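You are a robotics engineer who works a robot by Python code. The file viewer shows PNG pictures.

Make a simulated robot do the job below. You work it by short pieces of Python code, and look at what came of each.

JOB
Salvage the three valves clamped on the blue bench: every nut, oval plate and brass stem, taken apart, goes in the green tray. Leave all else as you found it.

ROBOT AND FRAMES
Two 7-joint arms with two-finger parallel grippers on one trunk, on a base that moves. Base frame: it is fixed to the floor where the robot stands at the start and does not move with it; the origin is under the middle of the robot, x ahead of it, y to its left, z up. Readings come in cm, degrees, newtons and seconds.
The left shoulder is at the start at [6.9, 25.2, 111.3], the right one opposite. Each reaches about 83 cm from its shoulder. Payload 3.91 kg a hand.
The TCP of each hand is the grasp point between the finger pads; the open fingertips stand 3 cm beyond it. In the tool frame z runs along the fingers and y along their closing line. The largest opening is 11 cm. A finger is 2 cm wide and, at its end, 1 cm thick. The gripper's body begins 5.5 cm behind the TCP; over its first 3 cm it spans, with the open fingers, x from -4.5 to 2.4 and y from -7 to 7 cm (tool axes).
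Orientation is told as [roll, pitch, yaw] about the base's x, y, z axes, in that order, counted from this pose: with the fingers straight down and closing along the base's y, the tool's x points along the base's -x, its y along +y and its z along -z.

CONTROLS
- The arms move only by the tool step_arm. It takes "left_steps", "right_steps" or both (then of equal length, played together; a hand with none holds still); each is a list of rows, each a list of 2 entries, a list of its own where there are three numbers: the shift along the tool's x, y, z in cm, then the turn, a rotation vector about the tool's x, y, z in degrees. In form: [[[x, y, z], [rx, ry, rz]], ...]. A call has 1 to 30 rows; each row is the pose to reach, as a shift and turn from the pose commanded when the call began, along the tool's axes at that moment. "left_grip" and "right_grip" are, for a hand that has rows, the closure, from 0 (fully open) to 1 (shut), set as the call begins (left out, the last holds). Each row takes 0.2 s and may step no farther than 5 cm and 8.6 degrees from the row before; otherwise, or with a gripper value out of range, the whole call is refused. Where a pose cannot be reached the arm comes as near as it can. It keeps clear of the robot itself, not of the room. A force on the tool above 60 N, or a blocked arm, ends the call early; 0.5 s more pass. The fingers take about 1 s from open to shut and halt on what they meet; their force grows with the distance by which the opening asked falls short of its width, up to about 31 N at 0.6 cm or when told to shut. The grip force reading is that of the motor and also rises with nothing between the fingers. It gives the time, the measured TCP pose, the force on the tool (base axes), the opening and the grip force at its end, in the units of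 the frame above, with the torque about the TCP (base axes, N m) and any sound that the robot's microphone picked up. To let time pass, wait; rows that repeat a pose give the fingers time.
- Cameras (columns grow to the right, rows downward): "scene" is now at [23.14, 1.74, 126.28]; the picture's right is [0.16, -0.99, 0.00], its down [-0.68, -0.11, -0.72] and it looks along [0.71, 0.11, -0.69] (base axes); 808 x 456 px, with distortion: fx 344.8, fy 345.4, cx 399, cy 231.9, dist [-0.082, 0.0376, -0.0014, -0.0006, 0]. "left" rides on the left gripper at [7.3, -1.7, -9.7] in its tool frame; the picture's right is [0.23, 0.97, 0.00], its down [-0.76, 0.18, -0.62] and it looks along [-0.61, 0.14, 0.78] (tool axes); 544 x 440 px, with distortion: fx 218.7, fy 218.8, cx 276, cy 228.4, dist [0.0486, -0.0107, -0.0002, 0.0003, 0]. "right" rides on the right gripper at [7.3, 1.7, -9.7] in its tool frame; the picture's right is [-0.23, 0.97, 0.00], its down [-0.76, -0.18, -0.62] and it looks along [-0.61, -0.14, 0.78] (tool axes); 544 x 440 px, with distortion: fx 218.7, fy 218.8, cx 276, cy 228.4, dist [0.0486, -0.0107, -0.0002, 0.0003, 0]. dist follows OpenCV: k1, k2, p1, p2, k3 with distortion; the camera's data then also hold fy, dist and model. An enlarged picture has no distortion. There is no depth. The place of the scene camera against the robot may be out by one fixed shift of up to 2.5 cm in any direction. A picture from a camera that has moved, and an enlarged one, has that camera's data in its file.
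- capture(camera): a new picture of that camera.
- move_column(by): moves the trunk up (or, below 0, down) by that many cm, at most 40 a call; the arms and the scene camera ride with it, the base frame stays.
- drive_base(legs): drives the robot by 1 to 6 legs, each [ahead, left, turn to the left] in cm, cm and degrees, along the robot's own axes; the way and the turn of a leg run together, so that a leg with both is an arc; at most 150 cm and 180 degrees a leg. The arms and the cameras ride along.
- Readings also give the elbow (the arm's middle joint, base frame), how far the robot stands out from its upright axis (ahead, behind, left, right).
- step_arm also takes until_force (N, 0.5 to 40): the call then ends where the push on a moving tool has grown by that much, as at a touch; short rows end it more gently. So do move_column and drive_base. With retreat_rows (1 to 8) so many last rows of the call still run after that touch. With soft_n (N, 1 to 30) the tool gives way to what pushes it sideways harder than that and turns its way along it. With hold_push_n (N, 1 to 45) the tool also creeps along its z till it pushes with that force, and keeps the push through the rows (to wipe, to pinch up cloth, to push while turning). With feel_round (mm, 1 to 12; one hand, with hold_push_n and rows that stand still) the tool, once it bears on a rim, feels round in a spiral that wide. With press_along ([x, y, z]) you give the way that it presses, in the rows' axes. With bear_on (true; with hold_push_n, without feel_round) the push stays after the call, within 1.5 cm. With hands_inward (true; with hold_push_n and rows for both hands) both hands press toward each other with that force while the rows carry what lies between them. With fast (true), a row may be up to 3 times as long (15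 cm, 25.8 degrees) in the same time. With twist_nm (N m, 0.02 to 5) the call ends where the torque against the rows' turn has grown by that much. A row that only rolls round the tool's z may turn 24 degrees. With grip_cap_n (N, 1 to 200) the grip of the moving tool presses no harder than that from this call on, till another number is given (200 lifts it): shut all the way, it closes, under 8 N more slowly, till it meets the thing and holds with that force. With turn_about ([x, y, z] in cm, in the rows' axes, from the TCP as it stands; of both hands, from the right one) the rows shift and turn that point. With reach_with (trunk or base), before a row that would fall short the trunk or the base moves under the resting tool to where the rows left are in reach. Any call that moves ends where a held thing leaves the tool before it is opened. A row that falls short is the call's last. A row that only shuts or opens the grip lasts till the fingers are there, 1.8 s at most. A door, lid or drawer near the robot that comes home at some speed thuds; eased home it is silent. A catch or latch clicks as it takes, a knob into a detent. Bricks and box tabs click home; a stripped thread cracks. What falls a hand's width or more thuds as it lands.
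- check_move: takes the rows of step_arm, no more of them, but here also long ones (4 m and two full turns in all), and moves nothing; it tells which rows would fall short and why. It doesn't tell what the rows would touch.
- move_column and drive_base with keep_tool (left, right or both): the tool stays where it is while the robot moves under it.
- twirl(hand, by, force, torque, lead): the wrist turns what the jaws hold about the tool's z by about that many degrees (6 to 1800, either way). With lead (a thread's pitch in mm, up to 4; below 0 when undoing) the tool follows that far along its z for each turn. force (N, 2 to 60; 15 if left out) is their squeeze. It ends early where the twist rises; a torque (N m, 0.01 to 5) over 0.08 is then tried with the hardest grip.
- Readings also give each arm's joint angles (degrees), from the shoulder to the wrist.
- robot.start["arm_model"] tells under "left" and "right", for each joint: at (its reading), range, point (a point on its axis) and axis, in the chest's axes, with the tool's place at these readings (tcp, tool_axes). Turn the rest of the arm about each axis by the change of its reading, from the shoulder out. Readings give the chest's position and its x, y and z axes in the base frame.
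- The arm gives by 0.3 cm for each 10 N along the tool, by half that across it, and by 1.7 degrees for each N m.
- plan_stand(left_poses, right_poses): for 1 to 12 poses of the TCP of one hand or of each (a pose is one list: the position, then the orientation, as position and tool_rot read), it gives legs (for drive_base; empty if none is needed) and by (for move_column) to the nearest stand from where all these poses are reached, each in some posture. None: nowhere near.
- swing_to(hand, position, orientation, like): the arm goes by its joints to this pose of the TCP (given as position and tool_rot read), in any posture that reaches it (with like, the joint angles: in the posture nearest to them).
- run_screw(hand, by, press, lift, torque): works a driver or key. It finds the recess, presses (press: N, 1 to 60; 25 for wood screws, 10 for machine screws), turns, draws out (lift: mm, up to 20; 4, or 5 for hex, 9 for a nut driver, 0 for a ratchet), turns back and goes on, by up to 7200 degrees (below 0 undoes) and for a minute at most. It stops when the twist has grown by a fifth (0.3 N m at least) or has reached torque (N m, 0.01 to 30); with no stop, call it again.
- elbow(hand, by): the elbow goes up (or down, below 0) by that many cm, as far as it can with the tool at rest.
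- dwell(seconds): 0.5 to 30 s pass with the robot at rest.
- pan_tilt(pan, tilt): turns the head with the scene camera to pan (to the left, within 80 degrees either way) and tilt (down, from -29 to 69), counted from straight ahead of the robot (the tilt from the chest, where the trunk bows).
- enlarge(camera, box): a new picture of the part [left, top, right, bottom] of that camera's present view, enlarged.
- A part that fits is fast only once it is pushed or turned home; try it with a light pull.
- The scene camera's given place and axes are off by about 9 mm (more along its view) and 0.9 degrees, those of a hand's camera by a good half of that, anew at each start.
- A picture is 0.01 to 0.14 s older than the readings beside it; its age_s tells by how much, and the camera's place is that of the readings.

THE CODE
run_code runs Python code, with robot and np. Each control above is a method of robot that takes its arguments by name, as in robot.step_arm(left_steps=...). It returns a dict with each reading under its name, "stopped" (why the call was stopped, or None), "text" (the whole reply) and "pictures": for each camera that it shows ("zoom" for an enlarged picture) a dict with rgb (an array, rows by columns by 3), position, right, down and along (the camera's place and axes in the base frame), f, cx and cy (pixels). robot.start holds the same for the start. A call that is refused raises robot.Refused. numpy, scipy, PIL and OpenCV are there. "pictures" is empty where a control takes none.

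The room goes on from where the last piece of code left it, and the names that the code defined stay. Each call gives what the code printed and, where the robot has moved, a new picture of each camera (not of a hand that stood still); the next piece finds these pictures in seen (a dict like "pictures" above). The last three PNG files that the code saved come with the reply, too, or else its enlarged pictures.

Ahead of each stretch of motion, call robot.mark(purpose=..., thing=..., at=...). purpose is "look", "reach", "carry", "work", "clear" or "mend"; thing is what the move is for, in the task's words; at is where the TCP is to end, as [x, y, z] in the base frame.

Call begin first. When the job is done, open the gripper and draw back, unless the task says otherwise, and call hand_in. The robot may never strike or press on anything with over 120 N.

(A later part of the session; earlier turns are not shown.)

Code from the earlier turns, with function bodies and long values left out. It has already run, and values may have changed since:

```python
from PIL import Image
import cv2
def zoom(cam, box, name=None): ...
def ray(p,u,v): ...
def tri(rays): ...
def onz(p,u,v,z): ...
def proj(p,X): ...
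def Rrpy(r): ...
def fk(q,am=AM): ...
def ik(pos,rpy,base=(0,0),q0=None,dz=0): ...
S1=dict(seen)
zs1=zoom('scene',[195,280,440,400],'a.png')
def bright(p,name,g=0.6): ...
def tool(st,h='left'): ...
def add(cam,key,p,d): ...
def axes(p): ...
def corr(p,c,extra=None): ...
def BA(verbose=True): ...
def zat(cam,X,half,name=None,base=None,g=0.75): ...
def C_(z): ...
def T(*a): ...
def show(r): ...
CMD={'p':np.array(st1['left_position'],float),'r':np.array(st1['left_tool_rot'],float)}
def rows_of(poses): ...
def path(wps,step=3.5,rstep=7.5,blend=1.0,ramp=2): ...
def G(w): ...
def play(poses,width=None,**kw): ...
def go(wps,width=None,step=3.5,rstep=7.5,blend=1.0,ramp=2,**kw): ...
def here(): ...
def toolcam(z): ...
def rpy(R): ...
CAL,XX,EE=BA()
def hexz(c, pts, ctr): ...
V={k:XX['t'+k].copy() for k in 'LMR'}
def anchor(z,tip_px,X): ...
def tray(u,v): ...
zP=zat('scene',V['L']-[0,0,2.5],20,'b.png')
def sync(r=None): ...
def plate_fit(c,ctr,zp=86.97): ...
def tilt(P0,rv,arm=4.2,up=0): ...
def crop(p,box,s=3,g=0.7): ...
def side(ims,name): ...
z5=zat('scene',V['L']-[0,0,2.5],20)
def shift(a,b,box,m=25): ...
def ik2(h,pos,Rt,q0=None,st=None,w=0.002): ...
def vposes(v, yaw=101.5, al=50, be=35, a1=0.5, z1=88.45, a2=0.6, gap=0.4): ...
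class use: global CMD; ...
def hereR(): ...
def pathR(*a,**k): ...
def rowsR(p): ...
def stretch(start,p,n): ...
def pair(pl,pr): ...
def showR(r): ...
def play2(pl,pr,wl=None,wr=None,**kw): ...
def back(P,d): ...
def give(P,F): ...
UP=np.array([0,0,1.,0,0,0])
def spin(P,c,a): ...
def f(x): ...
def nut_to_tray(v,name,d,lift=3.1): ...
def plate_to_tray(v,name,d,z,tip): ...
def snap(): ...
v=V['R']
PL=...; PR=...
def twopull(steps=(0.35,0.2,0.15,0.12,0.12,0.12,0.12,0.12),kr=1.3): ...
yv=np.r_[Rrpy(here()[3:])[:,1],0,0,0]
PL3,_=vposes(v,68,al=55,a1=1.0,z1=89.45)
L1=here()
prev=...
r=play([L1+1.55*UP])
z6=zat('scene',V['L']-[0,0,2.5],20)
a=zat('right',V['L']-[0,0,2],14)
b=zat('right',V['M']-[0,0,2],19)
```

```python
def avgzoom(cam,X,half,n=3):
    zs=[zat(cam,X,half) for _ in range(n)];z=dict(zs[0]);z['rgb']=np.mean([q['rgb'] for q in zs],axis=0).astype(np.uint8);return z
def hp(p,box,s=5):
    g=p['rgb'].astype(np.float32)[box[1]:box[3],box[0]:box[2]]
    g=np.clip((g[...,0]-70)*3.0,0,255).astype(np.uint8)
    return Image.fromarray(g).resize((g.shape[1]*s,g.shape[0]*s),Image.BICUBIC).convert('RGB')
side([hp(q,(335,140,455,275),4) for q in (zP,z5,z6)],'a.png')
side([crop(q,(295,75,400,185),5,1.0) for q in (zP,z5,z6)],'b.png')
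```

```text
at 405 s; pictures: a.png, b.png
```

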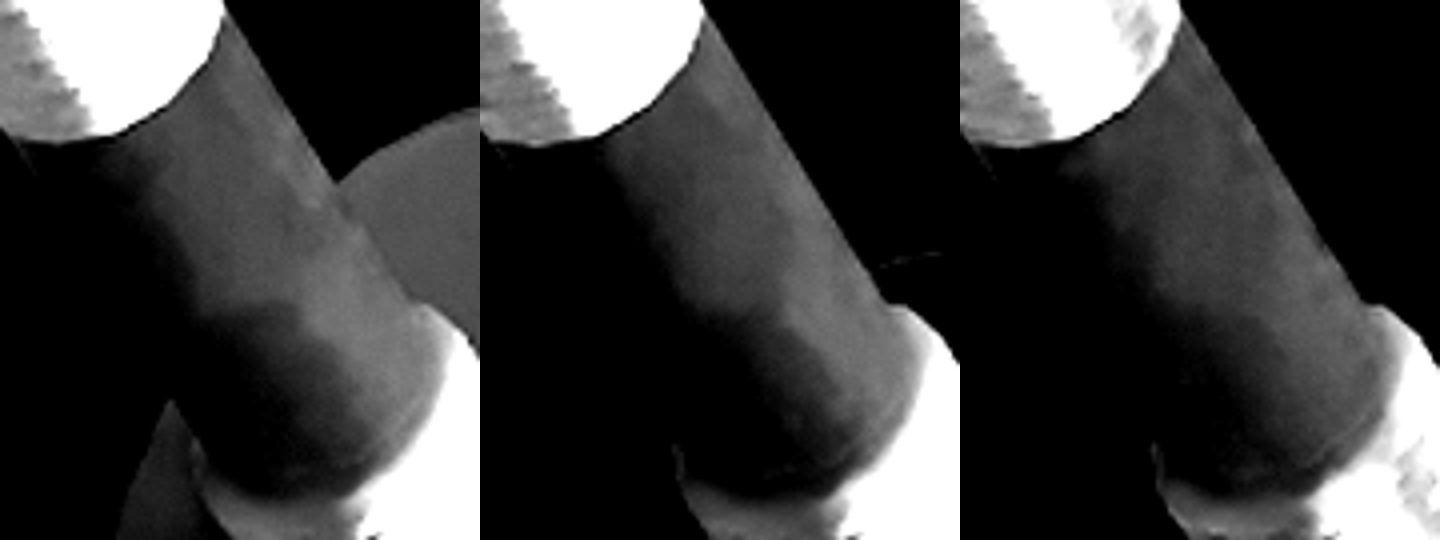

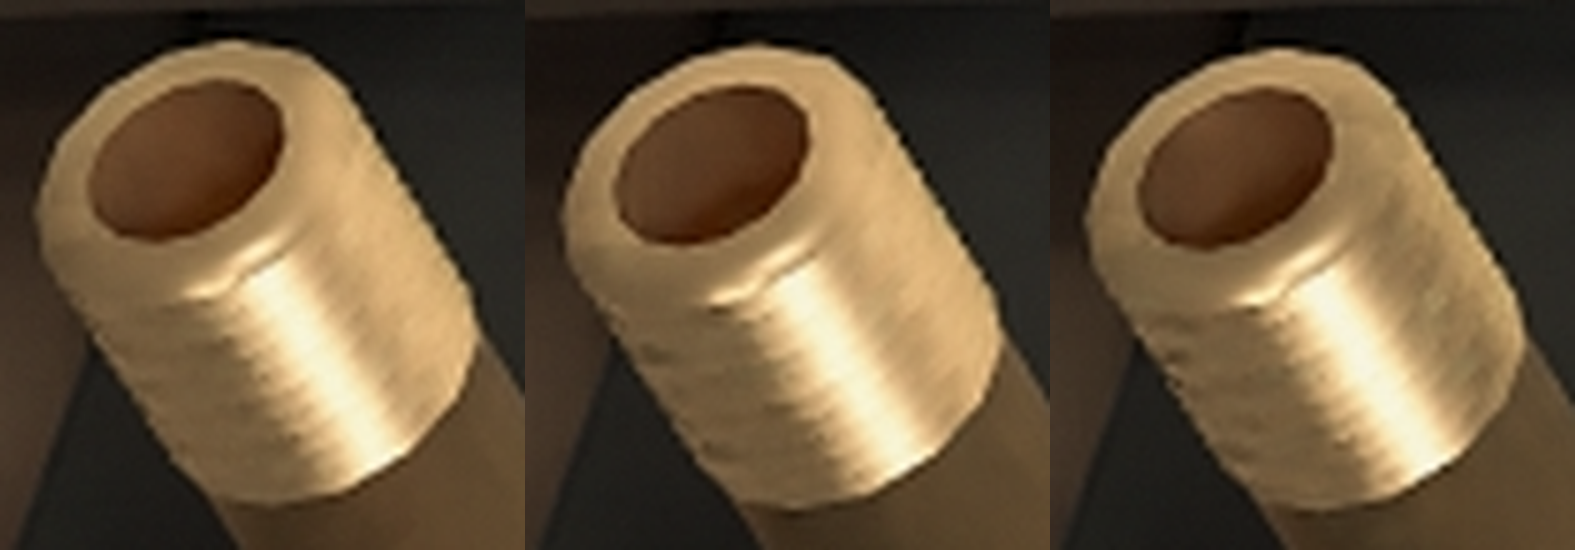

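```python
FU=np.array([np.cos(np.radians(11.5)),np.sin(np.radians(11.5)),0]);FV=np.array([-FU[1],FU[0],0]);FO=np.r_[V['M'][:2],0]
def uv(X): return np.array([(X-FO)@FU,(X-FO)@FV,X[2]])
def W(u,vv,z): return FO+u*FU+vv*FV+[0,0,z]
def ortho(c,z,u0,u1,v0,v1,s=40):
    vs=np.arange(v1,v0,-1/s);us=np.arange(u1,u0,-1/s)
    UU,VV=np.meshgrid(us,vs,indexing='ij')
    X=FO+UU[...,None]*FU+VV[...,None]*FV+[0,0,z]
    q=(X-c['position'])@axes(c).T
    x,y=q[...,0]/q[...,2],q[...,1]/q[...,2]
    if c.get('dist') is not None:
        k1,k2,p1,p2,_=c['dist'];r2=x*x+y*y;f=1+k1*r2+k2*r2*r2
        x,y=x*f+2*p1*x*y+p2*(r2+2*x*x),y*f+p1*(r2+2*y*y)+2*p2*x*y
    im=cv2.remap(c['rgb'],(c['cx']+c['f']*x).astype(np.float32),(c['cy']+c.get('fy',c['f'])*y).astype(np.float32),cv2.INTER_CUBIC)
    im=(255*(im/255.)**0.7).astype(np.uint8).copy()
    for u in range(int(np.ceil(u0)),int(u1)+1):
        yy=int((u1-u)*s);cv2.putText(im,str(u),(2,yy+4),0,0.4,(255,255,0),1)
        for vv in range(int(np.ceil(v0)),int(v1)+1): cv2.circle(im,(int((v1-vv)*s),yy),1,(255,255,0),-1)
    for vv in range(int(np.ceil(v0)),int(v1)+1): cv2.putText(im,str(vv),(int((v1-vv)*s)-5,12),0,0.4,(255,255,0),1)
    return im
cs=corr(zs1,CAL['scene'],EE['s1']);cl=corr(S1['left'],CAL['left'],EE['l1'])
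Image.fromarray(np.vstack([ortho(cs,82.9,3.5,13.5,-11.5,8.5,50),ortho(cl,82.9,3.5,13.5,-11.5,8.5,50)])).save('a.png')
print(uv(XX['pl']))
```

```text
[10.65  2.64 83.39]
at 405 s; pictures: a.png
```

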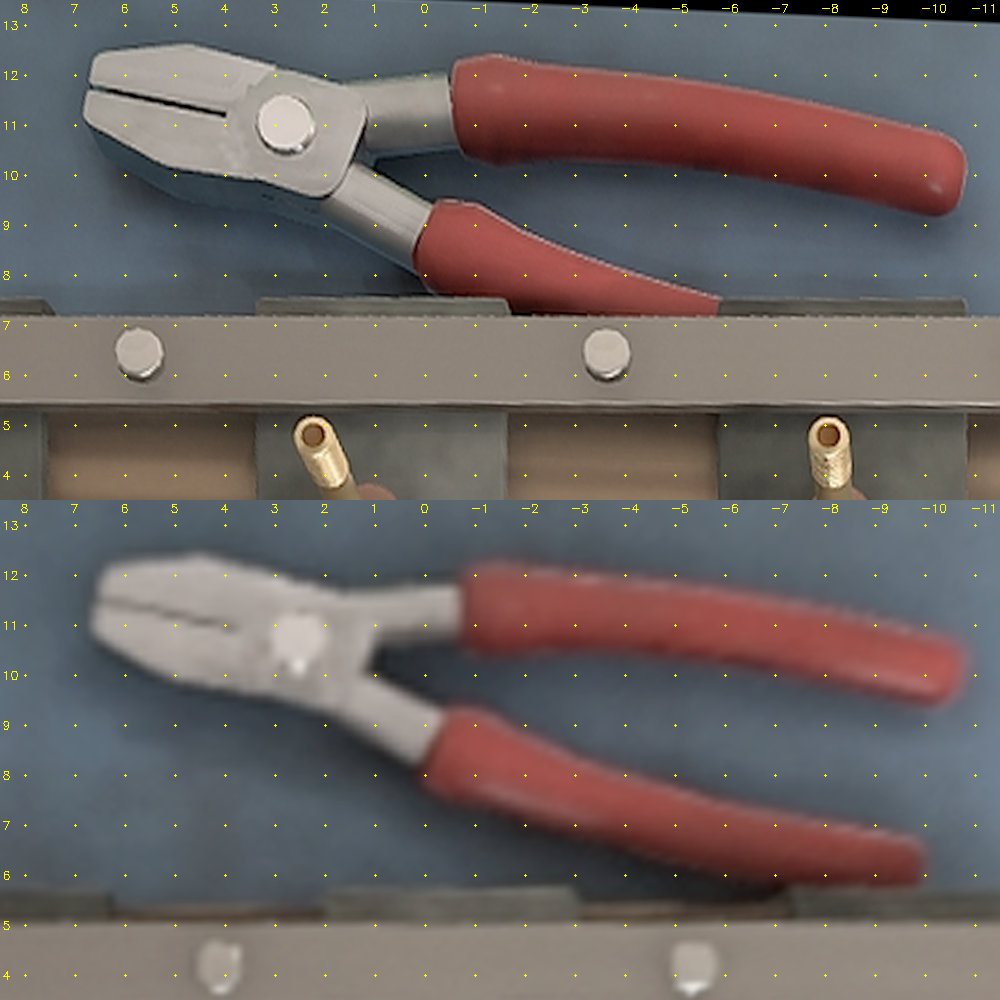

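```python
robot.mark(purpose="clear",thing="brass stem of the right valve",at=(here()[:3]+[0,0,4]).tolist())
r=play([here()-0.45*UP],width=1.6);sync(r)
pg=W(8.6,-7,85.6)
robot.mark(purpose="reach",thing="pliers, to open them for the brass stems",at=pg.tolist())
r=go([here()+2.5*UP+[0.5,0.5,0,0,-8,2]],ramp=0)
r=go([[pg[0]-1,pg[1],95,0,8,88],[pg[0],pg[1],92,0,0,90.5],[pg[0],pg[1],88,0,0,90.5]],width=0.05,blend=2)
z=zat('left',W(8.6,-7,82.9),70,'a.png')
Image.fromarray(ortho(C_(z),82.9,4,13,-12,-2,60)).save('b.png');print(uv(toolcam(z)[0]),uv(np.array(r['left_position'])))
```

```text
t 405.9 pos [65.85, -0.2, 91.32] rot [1.1, 55.2, 69.1] F [-0.7, 0.0, 0.0] T [-0.02, 0.03, -0.01] w 1.62 g 0.1 q [87.9, 45.0, -64.9, 100.0, -60.0, 71.8, -68.1] stop None
   ["left joints allow a turn about the tool's z of: [110.0, -290.0]"]
t 406.7 pos [66.29, 0.5, 93.67] rot [0.9, 46.9, 71.1] F [0.6, -0.6, -0.5] T [0.02, 0.01, 0.0] w 1.62 g 0.1 q [94.1, 45.8, -66.4, 103.6, -65.5, 73.6, -58.8] stop None
   ["left joints allow a turn about the tool's z of: [110.0, -280.0]"]
t 409.1 pos [73.3, 1.32, 87.85] rot [0.0, -0.3, 90.5] F [-0.4, 0.1, 0.1] T [-0.01, 0.01, -0.02] w 0.0 g 21.5 q [110.2, 29.1, -86.9, 93.6, -97.4, 89.8, -25.1] stop None
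   ["left joints allow a turn about the tool's z of: [140.0, -200.0]"]
[ 8.55 -7.04 87.89] [ 8.69 -6.97 87.85]
at 409 s; pictures: scene, left, a.png, b.png
```

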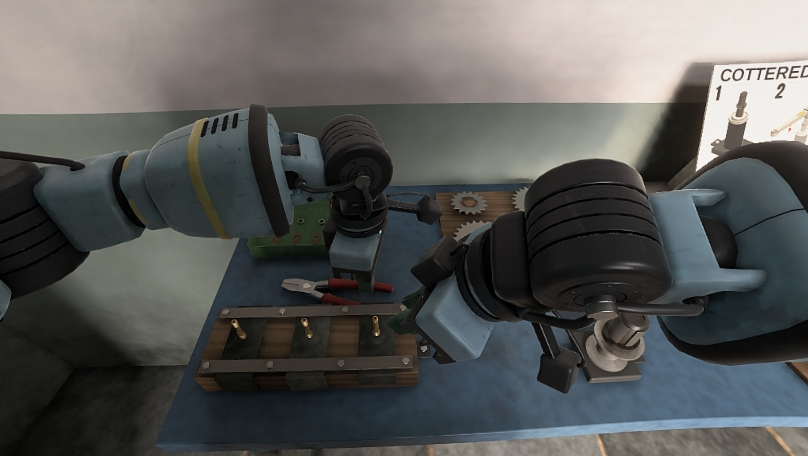

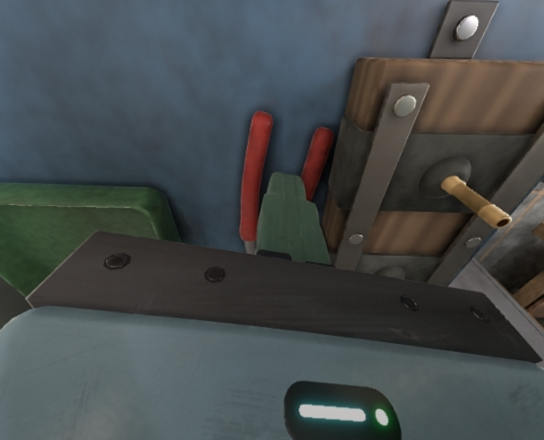

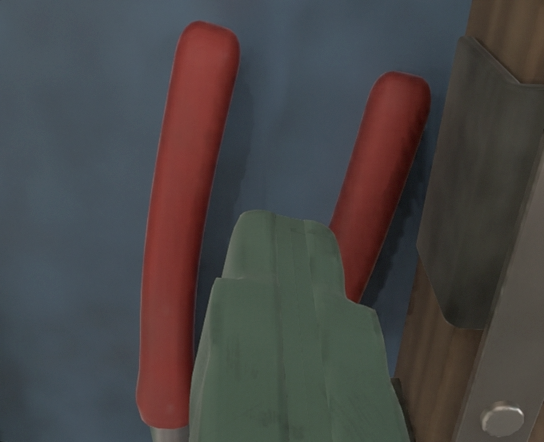

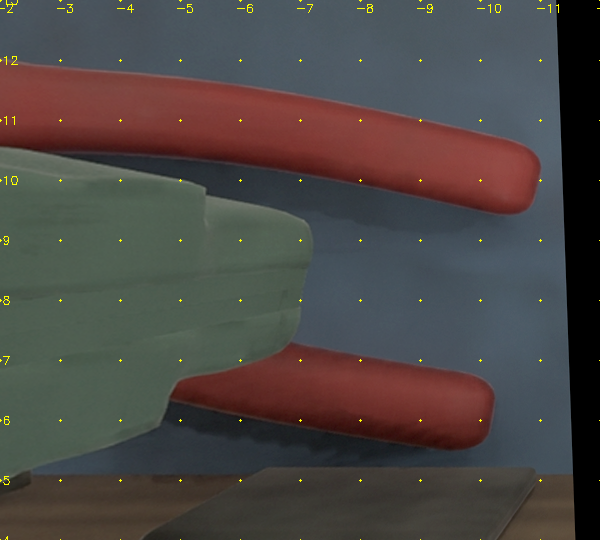

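```python
r=go([np.r_[W(8.68,-7,85.6),0,0,90.5]],step=0.6,ramp=0,until_force=6)
if not r['stopped']:
    robot.mark(purpose="work",thing="spread the pliers' handles",at=W(8.9,-7,85.6).tolist())
    r=play([np.r_[W(8.8,-7,85.6),0,0,90.5],np.r_[W(8.9,-7,85.6),0,0,90.5],np.r_[W(8.9,-7,85.6),0,0,90.5]],width=1.7)
z=zat('left',W(8.6,-7,82.9),70,'a.png');p=zoom('scene',[270,262,400,315]);bright(p,'b.png',0.7)
```

```text
t 410.4 pos [73.23, 1.39, 85.56] rot [0.0, -0.3, 90.5] F [-0.5, 0.3, 0.4] T [0.02, -0.03, 0.02] w 0.0 g 21.7 q [108.0, 28.9, -88.0, 92.7, -99.4, 87.7, -25.6] stop None
   ["left joints allow a turn about the tool's z of: [140.0, -200.0]"]
t 411.1 pos [73.43, 1.55, 85.45] rot [0.0, -0.3, 90.5] F [-0.4, -0.2, 0.8] T [0.02, 0.01, 0.03] w 1.68 g 0.1 q [108.0, 28.9, -88.0, 92.3, -99.3, 87.6, -26.0] stop None
   ["left joints allow a turn about the tool's z of: [140.0, -200.0]"]
at 411 s; pictures: scene, left, a.png, b.png
```

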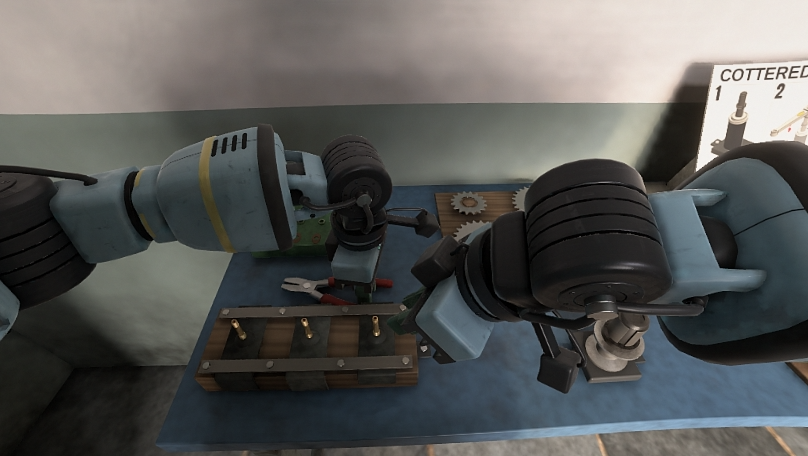

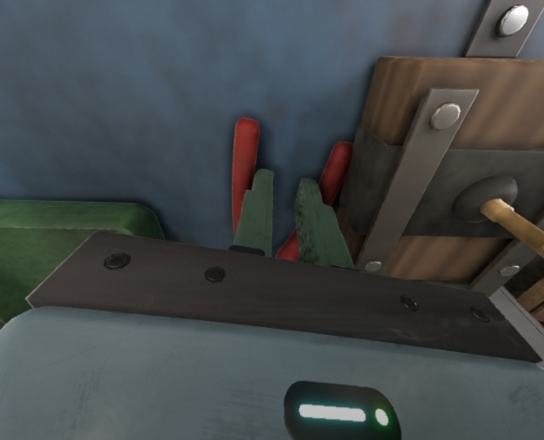

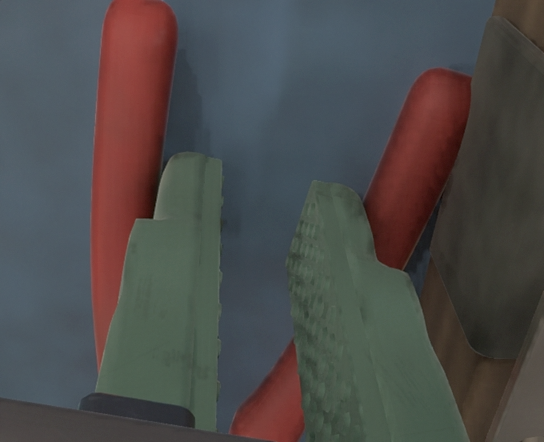

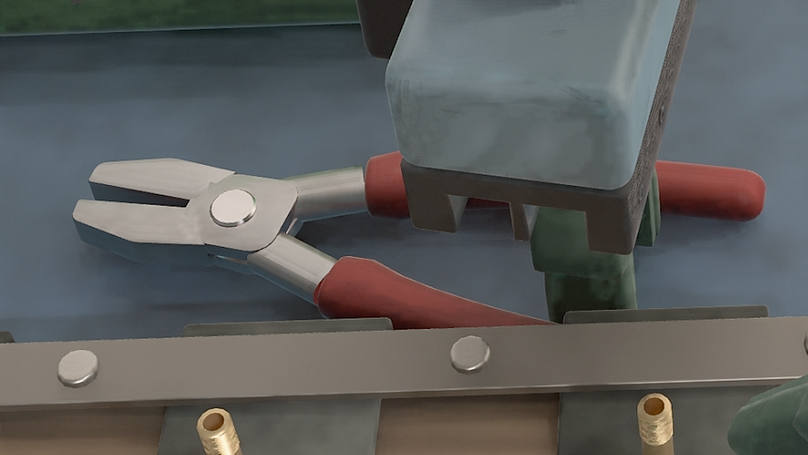

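```python
robot.mark(purpose="work",thing="spread the pliers' handles",at=W(10.45,-7,85.6).tolist())
r=play([np.r_[W(9.75,-7,85.65),0,0,91.5]],width=3.0)
r=play([np.r_[W(10.6,-7,85.65),0,0,93]],width=4.5)
robot.mark(purpose="clear",thing="pliers' handles",at=W(11.5,-4,89).tolist())
r=play([here(),here()+1.2*UP,np.r_[W(11.2,-5.5,88.6),0,4,98],np.r_[W(11.6,-3.5,89.5),0,8,103]],width=3.2)
z=zat('left',W(10.5,0,82.9),85,'a.png');zs_=zoom('scene',[270,255,410,320]);zs_['cam']='scene'
full=robot.capture(camera='left')['pictures']['left']
Image.fromarray(np.vstack([ortho(corr(full,CAL['left']),82.9,4,17,-12,8.5,45),ortho(C_(zs_),83.2,4,17,-12,8.5,45)])).save('b.png')
```

```text
t 411.9 pos [74.21, 1.69, 85.45] rot [0.0, -0.3, 91.5] F [0.0, -0.1, -1.0] T [0.01, 0.02, 0.02] w 3.0 g 0.0 q [108.2, 28.4, -87.7, 90.3, -99.1, 87.7, -26.4] stop None
   ["left joints allow a turn about the tool's z of: [140.0, -200.0]"]
t 412.7 pos [75.05, 1.89, 85.6] rot [0.1, -0.3, 92.9] F [-0.8, 0.3, -0.2] T [0.01, 0.01, 0.0] w 4.46 g 0.1 q [108.2, 27.8, -87.5, 88.1, -99.0, 87.7, -26.6] stop None
   ["left joints allow a turn about the tool's z of: [140.0, -200.0]"]
t 414.2 pos [75.4, 5.45, 89.64] rot [-0.3, 8.0, 103.2] F [-0.7, 0.3, -0.2] T [-0.02, 0.01, 0.01] w 3.18 g 0.1 q [109.7, 37.3, -83.4, 93.8, -94.3, 84.1, -20.8] stop None
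   ["left joints allow a turn about the tool's z of: [150.0, -190.0]"]
at 414 s; pictures: scene, left, a.png, b.png
```

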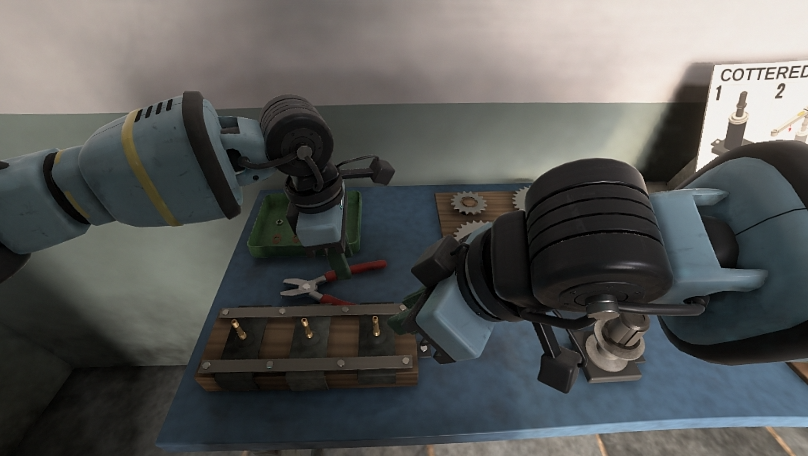

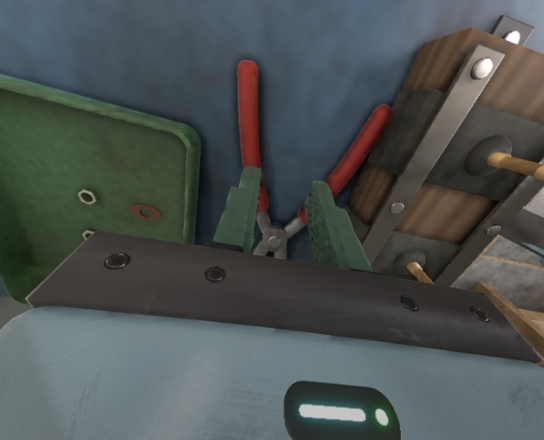

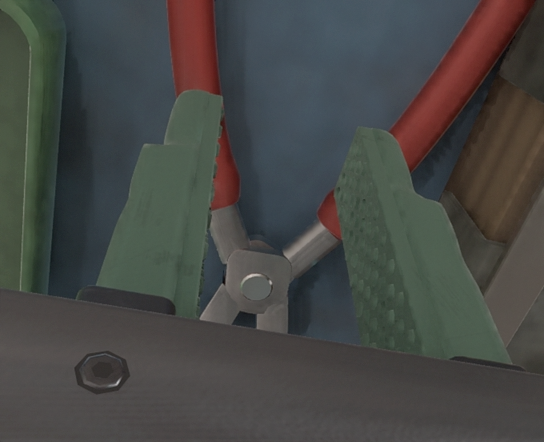

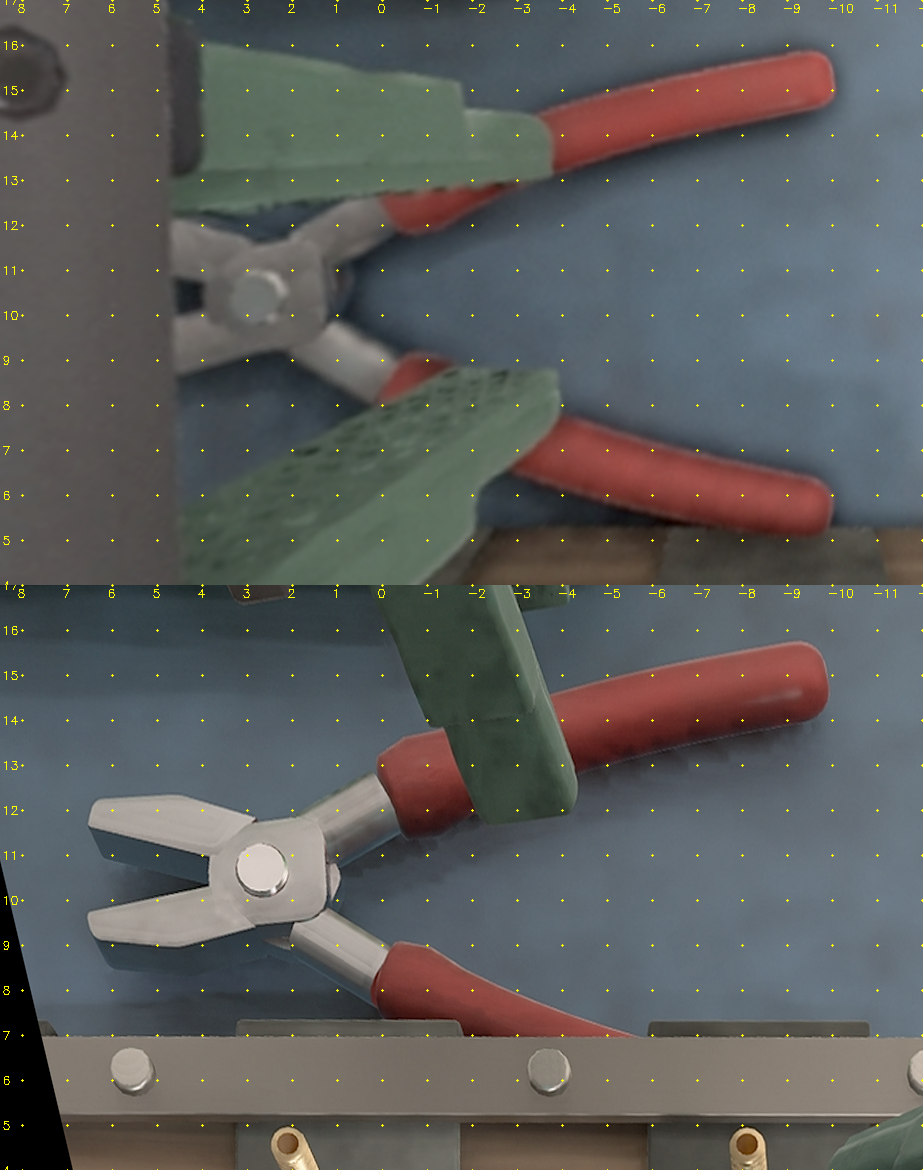

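```python
def tipP(tip,pitch,yaw): return np.r_[np.array(tip)-3*Rrpy([0,pitch,yaw])[:,2],0,pitch,yaw]
PG=tipP(W(12.8,-1.1,82.62),20,119);print(PG)
CMD['p']=CMD['p']+[0.0,0.1,0.0]
robot.mark(purpose="reach",thing="pliers' far handle",at=PG[:3].tolist())
r=go([PG+2.2*UP],width=3.2,step=1.2,rstep=5,ramp=1)
r=go([PG],step=0.5,ramp=0,until_force=5)
z=zat('left',W(11.5,1,82.9),70,'b.png')
print(uv(toolcam(z)[0]+3*toolcam(z)[1][:,2]))
if r['left_position'][2]<PG[2]+0.3:
    r=play([here()],width=0)
z=zat('left',W(11.5,1,82.9),70,'a.png')
```

```text
[ 75.66   8.79  85.44   0.    20.   119.  ]
t 415.7 pos [75.53, 9.02, 87.64] rot [-0.2, 19.7, 119.0] F [-0.5, -0.3, -0.8] T [-0.03, 0.03, -0.01] w 3.18 g 0.0 q [103.0, 47.6, -79.8, 99.9, -97.2, 71.1, -10.1] stop None
   ["left joints allow a turn about the tool's z of: [160.0, -180.0]"]
t 417.1 pos [75.62, 8.88, 85.41] rot [-0.1, 19.7, 119.0] F [-0.3, -0.4, 0.4] T [0.01, -0.02, 0.0] w 3.18 g 0.1 q [100.9, 47.0, -80.5, 98.7, -98.7, 69.0, -10.7] stop None
   ["left joints allow a turn about the tool's z of: [160.0, -180.0]"]
[12.94 -1.15 82.58]
t 417.9 pos [75.63, 8.89, 85.41] rot [-0.2, 19.7, 119.0] F [-0.1, 1.2, -0.6] T [0.01, -0.03, 0.0] w 1.69 g 30.6 q [100.9, 47.1, -80.5, 98.7, -98.7, 69.0, -10.7] stop None
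   ["left joints allow a turn about the tool's z of: [160.0, -180.0]"]
at 418 s; pictures: scene, left, b.png, a.png
```

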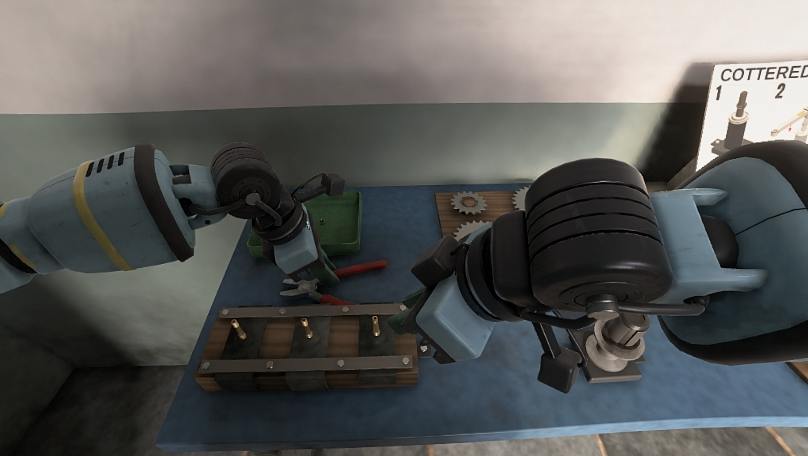

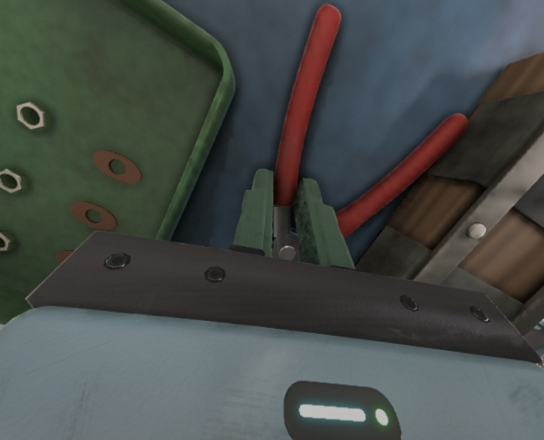

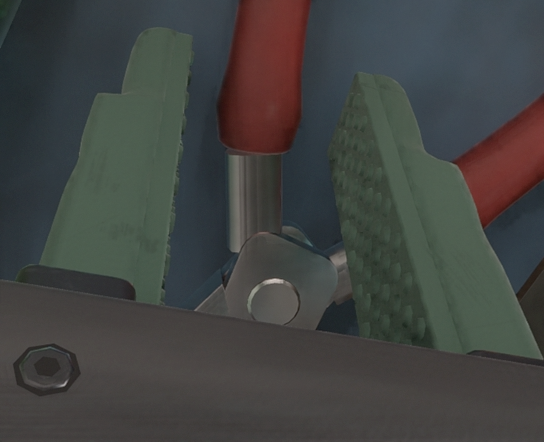

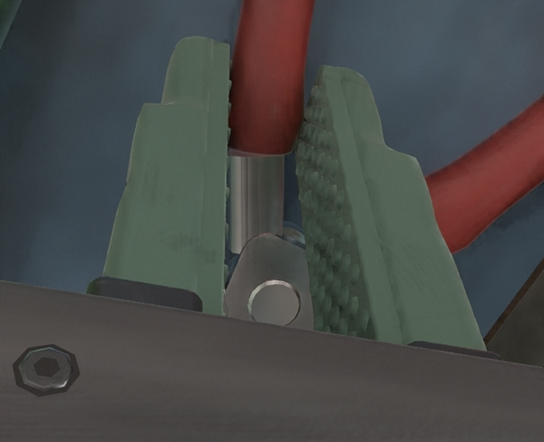

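```python
robot.mark(purpose="carry",thing="pliers to the brass stem of the left valve",at=W(2.2,3.5,90).tolist())
piv=W(10.55,2.7,82.9)
Pc=spin(here(),piv,-4)
fu=np.r_[FU,0,0,0];fv=np.r_[FV,0,0,0]
r=play([spin(here(),piv,-2),Pc,Pc+0.3*UP+0.1*fu,Pc+0.8*UP+0.5*fu,Pc+2*UP+0.8*fu,Pc+4*UP+0.8*fu,Pc+5.5*UP+0.8*fu,Pc+6*UP+0.8*fu])
zs_=zat('scene',W(11,0,88.9),45,'a.png');zr_=zat('right',W(11,0,88.9),80,'b.png')
```

```text
t 420.0 pos [76.29, 8.78, 91.48] rot [-0.2, 19.6, 114.9] F [-0.2, 0.2, -3.1] T [0.07, 0.01, -0.01] w 1.69 g 30.7 q [106.2, 46.6, -77.1, 98.1, -92.9, 76.0, -15.1] stop None
   ["left joints allow a turn about the tool's z of: [150.0, -180.0]"]
at 420 s; pictures: scene, left, a.png, b.png
```

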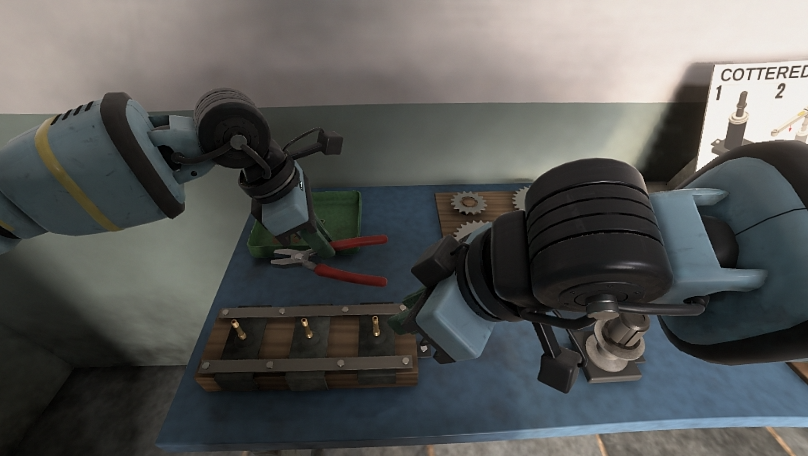

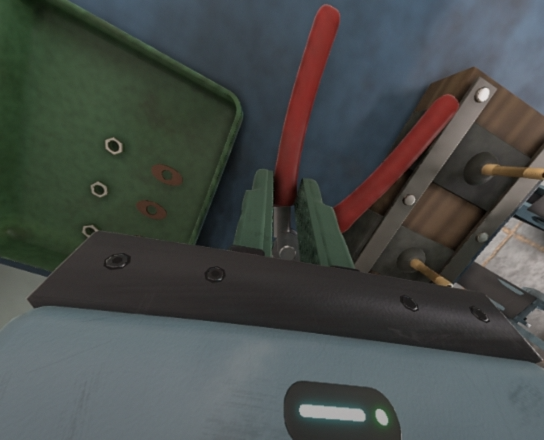

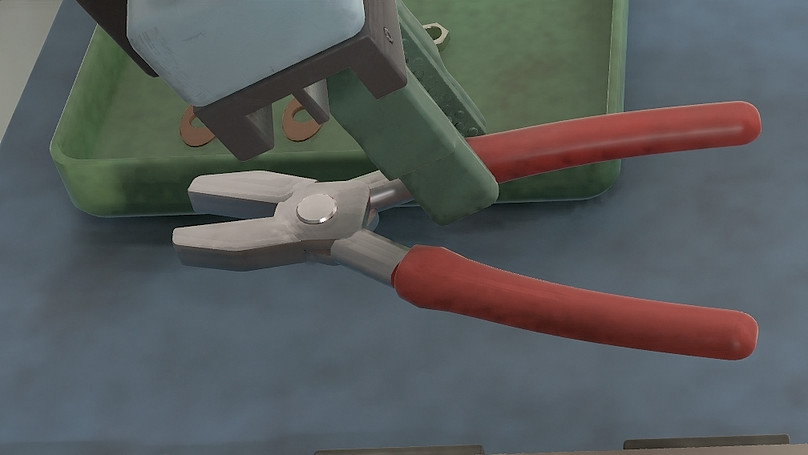

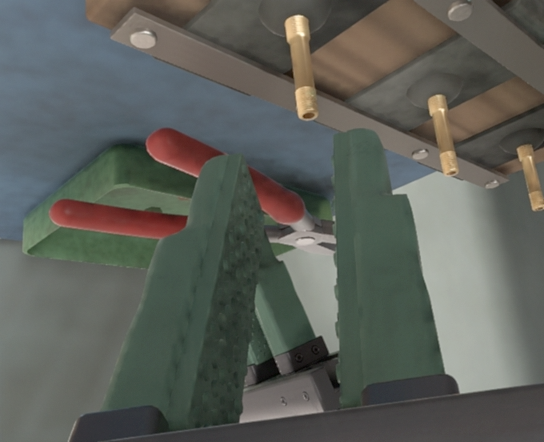

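```python
cl=corr(seen['left'],CAL['left']);cs=C_(zs_);cr=C_(zr_)
def TU_(*a): X,e=T(*a);return uv(X),e
print('rivet',TU_((cs,316.5,208),(cl,288,252),(cr,308,242)))
print('far end',TU_((cs,746,123),(cl,328,17),(cr,63,212)))
print('near end',TU_((cs,740,335),(cl,449,103),(cr,163,145)))
for n,px in dict(farTipIn=(187,190),farRootIn=(276,203),nearTipIn=(175,229),nearRootIn=(273,217)).items(): print(n,uv(onz(cs,*px,89.35)))
for k in 'LMR':
    vv=uv(V[k])[1]
    for yaw,pitch,th in ((-78.5,35,0),(-78.5,35,35),(-78.5,20,35),(101.5,-35,0),(101.5,-15,0),(101.5,-15,35)):
        sg=1 if yaw<0 else -1
        P=tipP(W(0,vv+1.8-15*np.cos(np.radians(th)),87.2+15*np.sin(np.radians(th))),pitch-sg*th,yaw)
        q0=np.array(r['right_joint angles']);q0[6]=0 if yaw<0 else -160
        print(k,yaw,pitch,th,P[:3],*ik2('right',P[:3],Rrpy(P[3:]),q0=q0))
```

```text
rivet (array([11.19,  2.59, 89.59]), array([0.03, 0.26, 0.27]))
far end (array([15.07, -9.75, 88.79]), array([0.1 , 0.23, 0.21]))
near end (array([ 6.7 , -9.58, 88.85]), array([0.09, 0.23, 0.17]))
farTipIn [12.26  6.58 89.35]
farRootIn [11.62  3.88 89.35]
nearTipIn [10.72  6.58 89.35]
nearRootIn [11.07  3.86 89.35]
L -78.5 35 0 [64.68  0.12 89.66] [102.45  12.01 -81.88  94.36 -91.91  63.18 -23.67] 0.0 [ 58.88 -40.28 102.95]
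L -78.5 35 35 [63.79  4.47 98.8 ] [122.53 -13.24 -83.63  72.17 -87.85  96.37 -15.82] 0.0 [ 58.51 -25.74 114.27]
L -78.5 20 35 [63.64  5.23 98.7 ] [127.02 -23.   -89.93  60.29 -86.38 104.71 -18.91] 0.29 [ 56.04 -20.5  116.08]
L 101.5 -35 0 [64.68  0.12 89.66] [ 141.63    2.79 -128.21  106.04  -90.02   13.1  -172.  ] 4.38 [ 58.28 -35.53 123.11]
L 101.5 -15 0 [64.49  1.05 90.1 ] [ 133.32   -0.21 -111.57   99.93  -90.     50.64 -172.  ] 5.02 [ 59.32 -33.35 119.16]
L 101.5 -15 35 [63.59  5.47 98.62] [ 126.66  -19.63  -89.64   76.17  -90.    105.17 -172.  ] 7.33 [ 56.93 -22.26 116.04]
M -78.5 35 0 [66.37 -8.21 89.66] [101.4   24.66 -79.73 100.47 -87.47  64.88 -30.92] 0.0 [ 57.12 -47.46 102.97]
M -78.5 35 35 [65.49 -3.86 98.8 ] [122.9    1.38 -84.68  86.53 -85.85  95.66 -16.  ] 0.0 [ 60.11 -34.08 114.55]
M -78.5 20 35 [65.33 -3.1  98.7 ] [125.59  -7.96 -88.81  77.82 -87.27 106.1  -16.27] 0.0 [ 59.18 -28.69 115.79]
M 101.5 -35 0 [66.37 -8.21 89.66] [ 151.83    1.8  -147.    100.5  -163.69  -25.02  -98.84] 0.0 [ 56.09 -35.67 127.91]
M 101.5 -15 0 [66.18 -7.28 90.1 ] [ 144.23    7.16 -125.13  110.65  -90.01   37.04 -172.  ] 5.64 [ 57.64 -37.98 124.62]
M 101.5 -15 35 [65.28 -2.86 98.62] [ 125.54   -7.65  -89.28   88.63  -90.    108.17 -172.  ] 6.73 [ 59.22 -28.86 115.74]
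R -78.5 35 0 [ 68.07 -16.55  89.66] [ 99.78  36.1  -76.69 102.57 -82.05  67.71 -40.94] 0.0 [ 54.19 -53.51 103.18]
R -78.5 35 35 [ 67.19 -12.21  98.8 ] [123.03  14.96 -85.12  96.02 -84.93  95.54 -20.08] 0.0 [ 59.67 -41.97 114.57]
R -78.5 20 35 [ 67.03 -11.45  98.7 ] [126.48   6.21 -90.26  90.41 -86.58 104.85 -17.97] 0.0 [ 59.96 -36.88 116.34]
R 101.5 -35 0 [ 68.07 -16.55  89.66] [ 151.14   18.9  -147.    117.96 -103.76    0.55 -172.  ] 6.15 [ 55.17 -45.49 126.86]
R 101.5 -15 0 [ 67.88 -15.63  90.1 ] [ 158.31    5.8  -147.    118.15  -92.84   13.8  -172.  ] 6.35 [ 54.03 -38.   131.08]
R 101.5 -15 35 [ 66.98 -11.2   98.62] [ 126.25    4.42  -90.76   99.89  -89.99  108.56 -172.  ] 7.12 [ 59.99 -35.84 116.18]
at 420 s; pictures: none, as the robot has not moved
```

```python
PIV0=W(11.25,2.62,88.92);H0=here().copy()
def holdP(u,vv,z,a=2.1): return spin(H0,PIV0,a)+np.r_[W(u,vv,z)-PIV0,0,0,0]
v=V['L'];uL,vL_,_=uv(v);print(uv(V['L']),uv(V['R']))
WAIT=np.array([67.2,-12,102,0,30,-78.5])
pll=path([holdP(10,3,92.3,0.3),holdP(uL,vL_-2.6,92.3),holdP(uL,vL_-2.6,91.4)],blend=1.2,step=1.5,ramp=2)
prr=pathR([[64,-13,101,0,-22,42],WAIT],blend=2,rstep=8.3)
pll=[here()]*2+pll
pl,pr=pair(pll,prr)
ck=robot.check_move(left_steps=rows_of(pl),right_steps=rowsR(pr))['text'];print(ck,len(pl))
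if 'every row' in ck:
    r=play2(pl,pr,wr=11)
zs_=zat('scene',W(0,6,90),45,'a.png');zr_=zat('right',W(0,6,90),50,'b.png')
```

```text
[ 0.02  8.5  90.31] [ 0.01 -8.52 90.26]
every row is in reach 22
t 424.9 pos [64.64, 9.75, 93.88] rot [0.0, 19.6, 116.9] F [-0.3, 0.4, -1.9] T [0.05, -0.07, -0.02] w 1.69 g 30.8 q [106.1, 60.6, -75.7, 125.4, -93.1, 76.7, 1.0] stop None
   ["left joints allow a turn about the tool's z of: [170.0, -170.0]", "right joints allow a turn about the tool's z of: [250.0, -140.0]"]
   R pos [67.28, -12.22, 102.2] rot [-0.1, 30.0, -78.4] F [0.2, -0.1, -0.6] T [0.0, 0.02, 0.0] w 10.99 g 0.1 q [117.4, 28.1, -77.2, 101.4, -74.1, 75.6, -28.5]
at 425 s; pictures: scene, right, left, a.png, b.png
```

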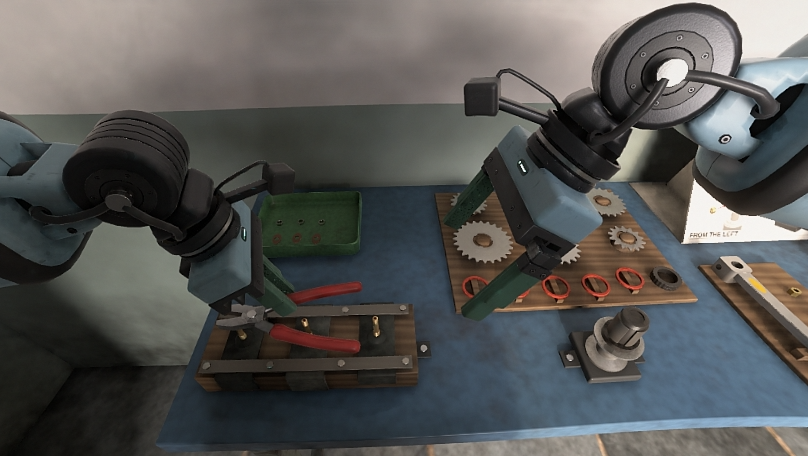

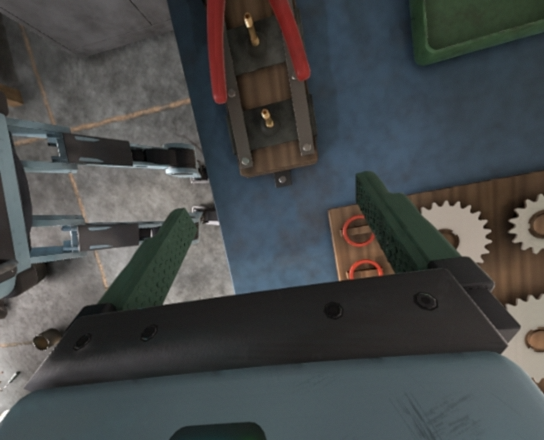

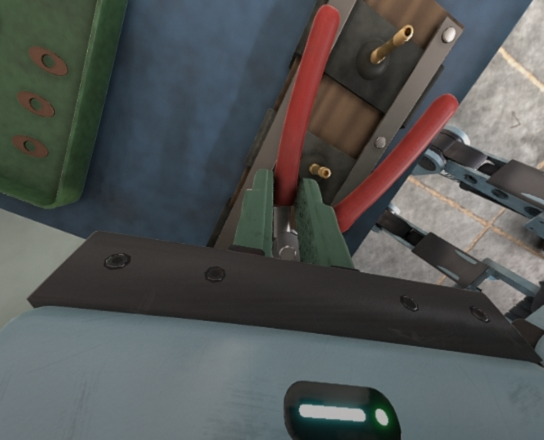

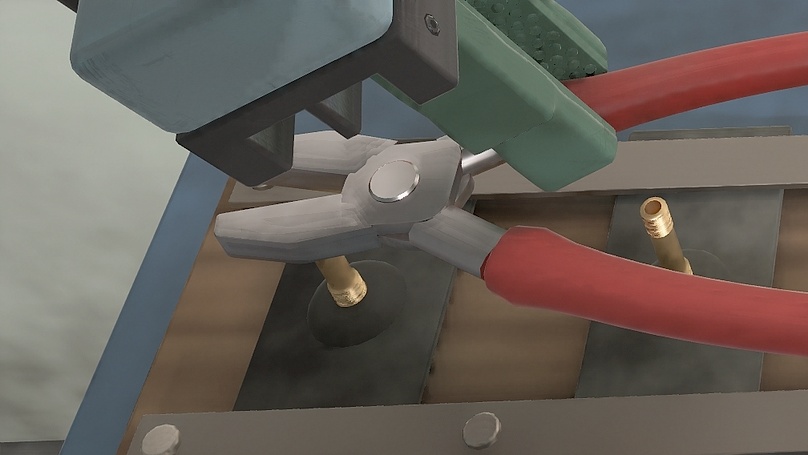

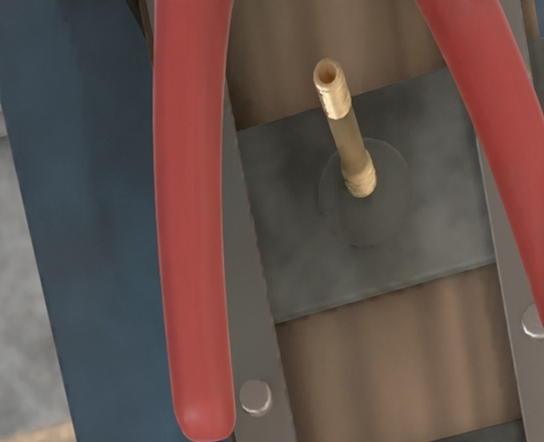

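```python
zq=zoom('left',[260,150,350,262]);zq['cam']='left';bright(zq,'a.png',0.6)
print(proj(C_(zq),V['M']),proj(C_(zs_),V['M']),proj(C_(zs_),XX['n2']))
zq2=zoom('right',[180,0,330,140]);zq2['cam']='right';bright(zq2,'b.png',0.7);print(proj(C_(zq2),V['M']),proj(C_(zq2),V['R']))
```

```text
[348.63  88.03] [653.29 207.93] [481.81 429.26]
[250.51  35.14] [306.95 341.32]
at 425 s; pictures: a.png, b.png
```

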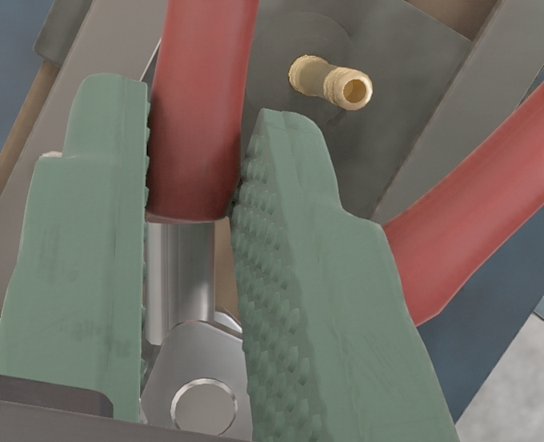

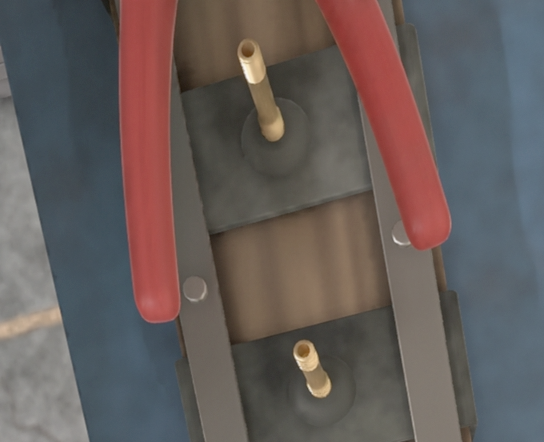

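```python
def anch(z,px,X):
    c=C_(z);o,dd=ray(c,*px);e=X-o;c['position']=c['position']+(e-dd*(e@dd));return c
cq=anch(zq,(355,91),V['M']);cs=anch(zs_,(653,207),V['M'])
X,e=TU_((cq,204,410),(cs,393,179));print('rivet',X,e)
for n,px in dict(farRootIn=(351,174),farMidIn=(291,167),nearTipIn=(218,213),nearRootIn=(343,194)).items(): print(n,uv(onz(cs,*px,X[2]-0.1)))
```

```text
rivet [-0.    5.88 91.89] [0.01 0.01]
farRootIn [ 0.25  6.99 91.79]
farMidIn [ 0.51  8.5  91.79]
nearTipIn [-0.71  9.82 91.79]
nearRootIn [-0.3   7.02 91.79]
at 425 s; pictures: none, as the robot has not moved
```

```python
r=go([holdP(uL+.02,vL_-2.6,89.6),holdP(uL+.02,vL_-2.35,88.4),holdP(uL+.02,vL_-2.35,87.0)],step=0.45,ramp=0,blend=0.3,until_force=4)
zs_=zat('scene',W(0,5,88),45,'a.png');zq2=zoom('right',[180,0,340,150]);zq2['cam']='right';bright(zq2,'b.png',0.7)
print('centre z',r['left_position'][2]-(H0[2]-PIV0[2]))
```

```text
t 427.6 pos [64.74, 10.12, 89.96] rot [0.0, 19.8, 117.0] F [-0.2, 0.2, -2.2] T [0.07, -0.03, -0.02] w 1.69 g 30.6 q [103.0, 61.3, -79.4, 124.9, -97.7, 71.9, -0.1] stop stopped in row 10 (left hand): the force on the tool changed by as much as was asked; the commanded pose now lies on the row's line, as far along as the tool got
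   ["left joints allow a turn about the tool's z of: [170.0, -170.0]", "stopped in row 10 (left hand): the force on the tool changed by as much as was asked; the commanded pose now lies on the row's line, as far along as the tool got"]
centre z 87.44092213764226
at 428 s; pictures: scene, left, a.png, b.png
```

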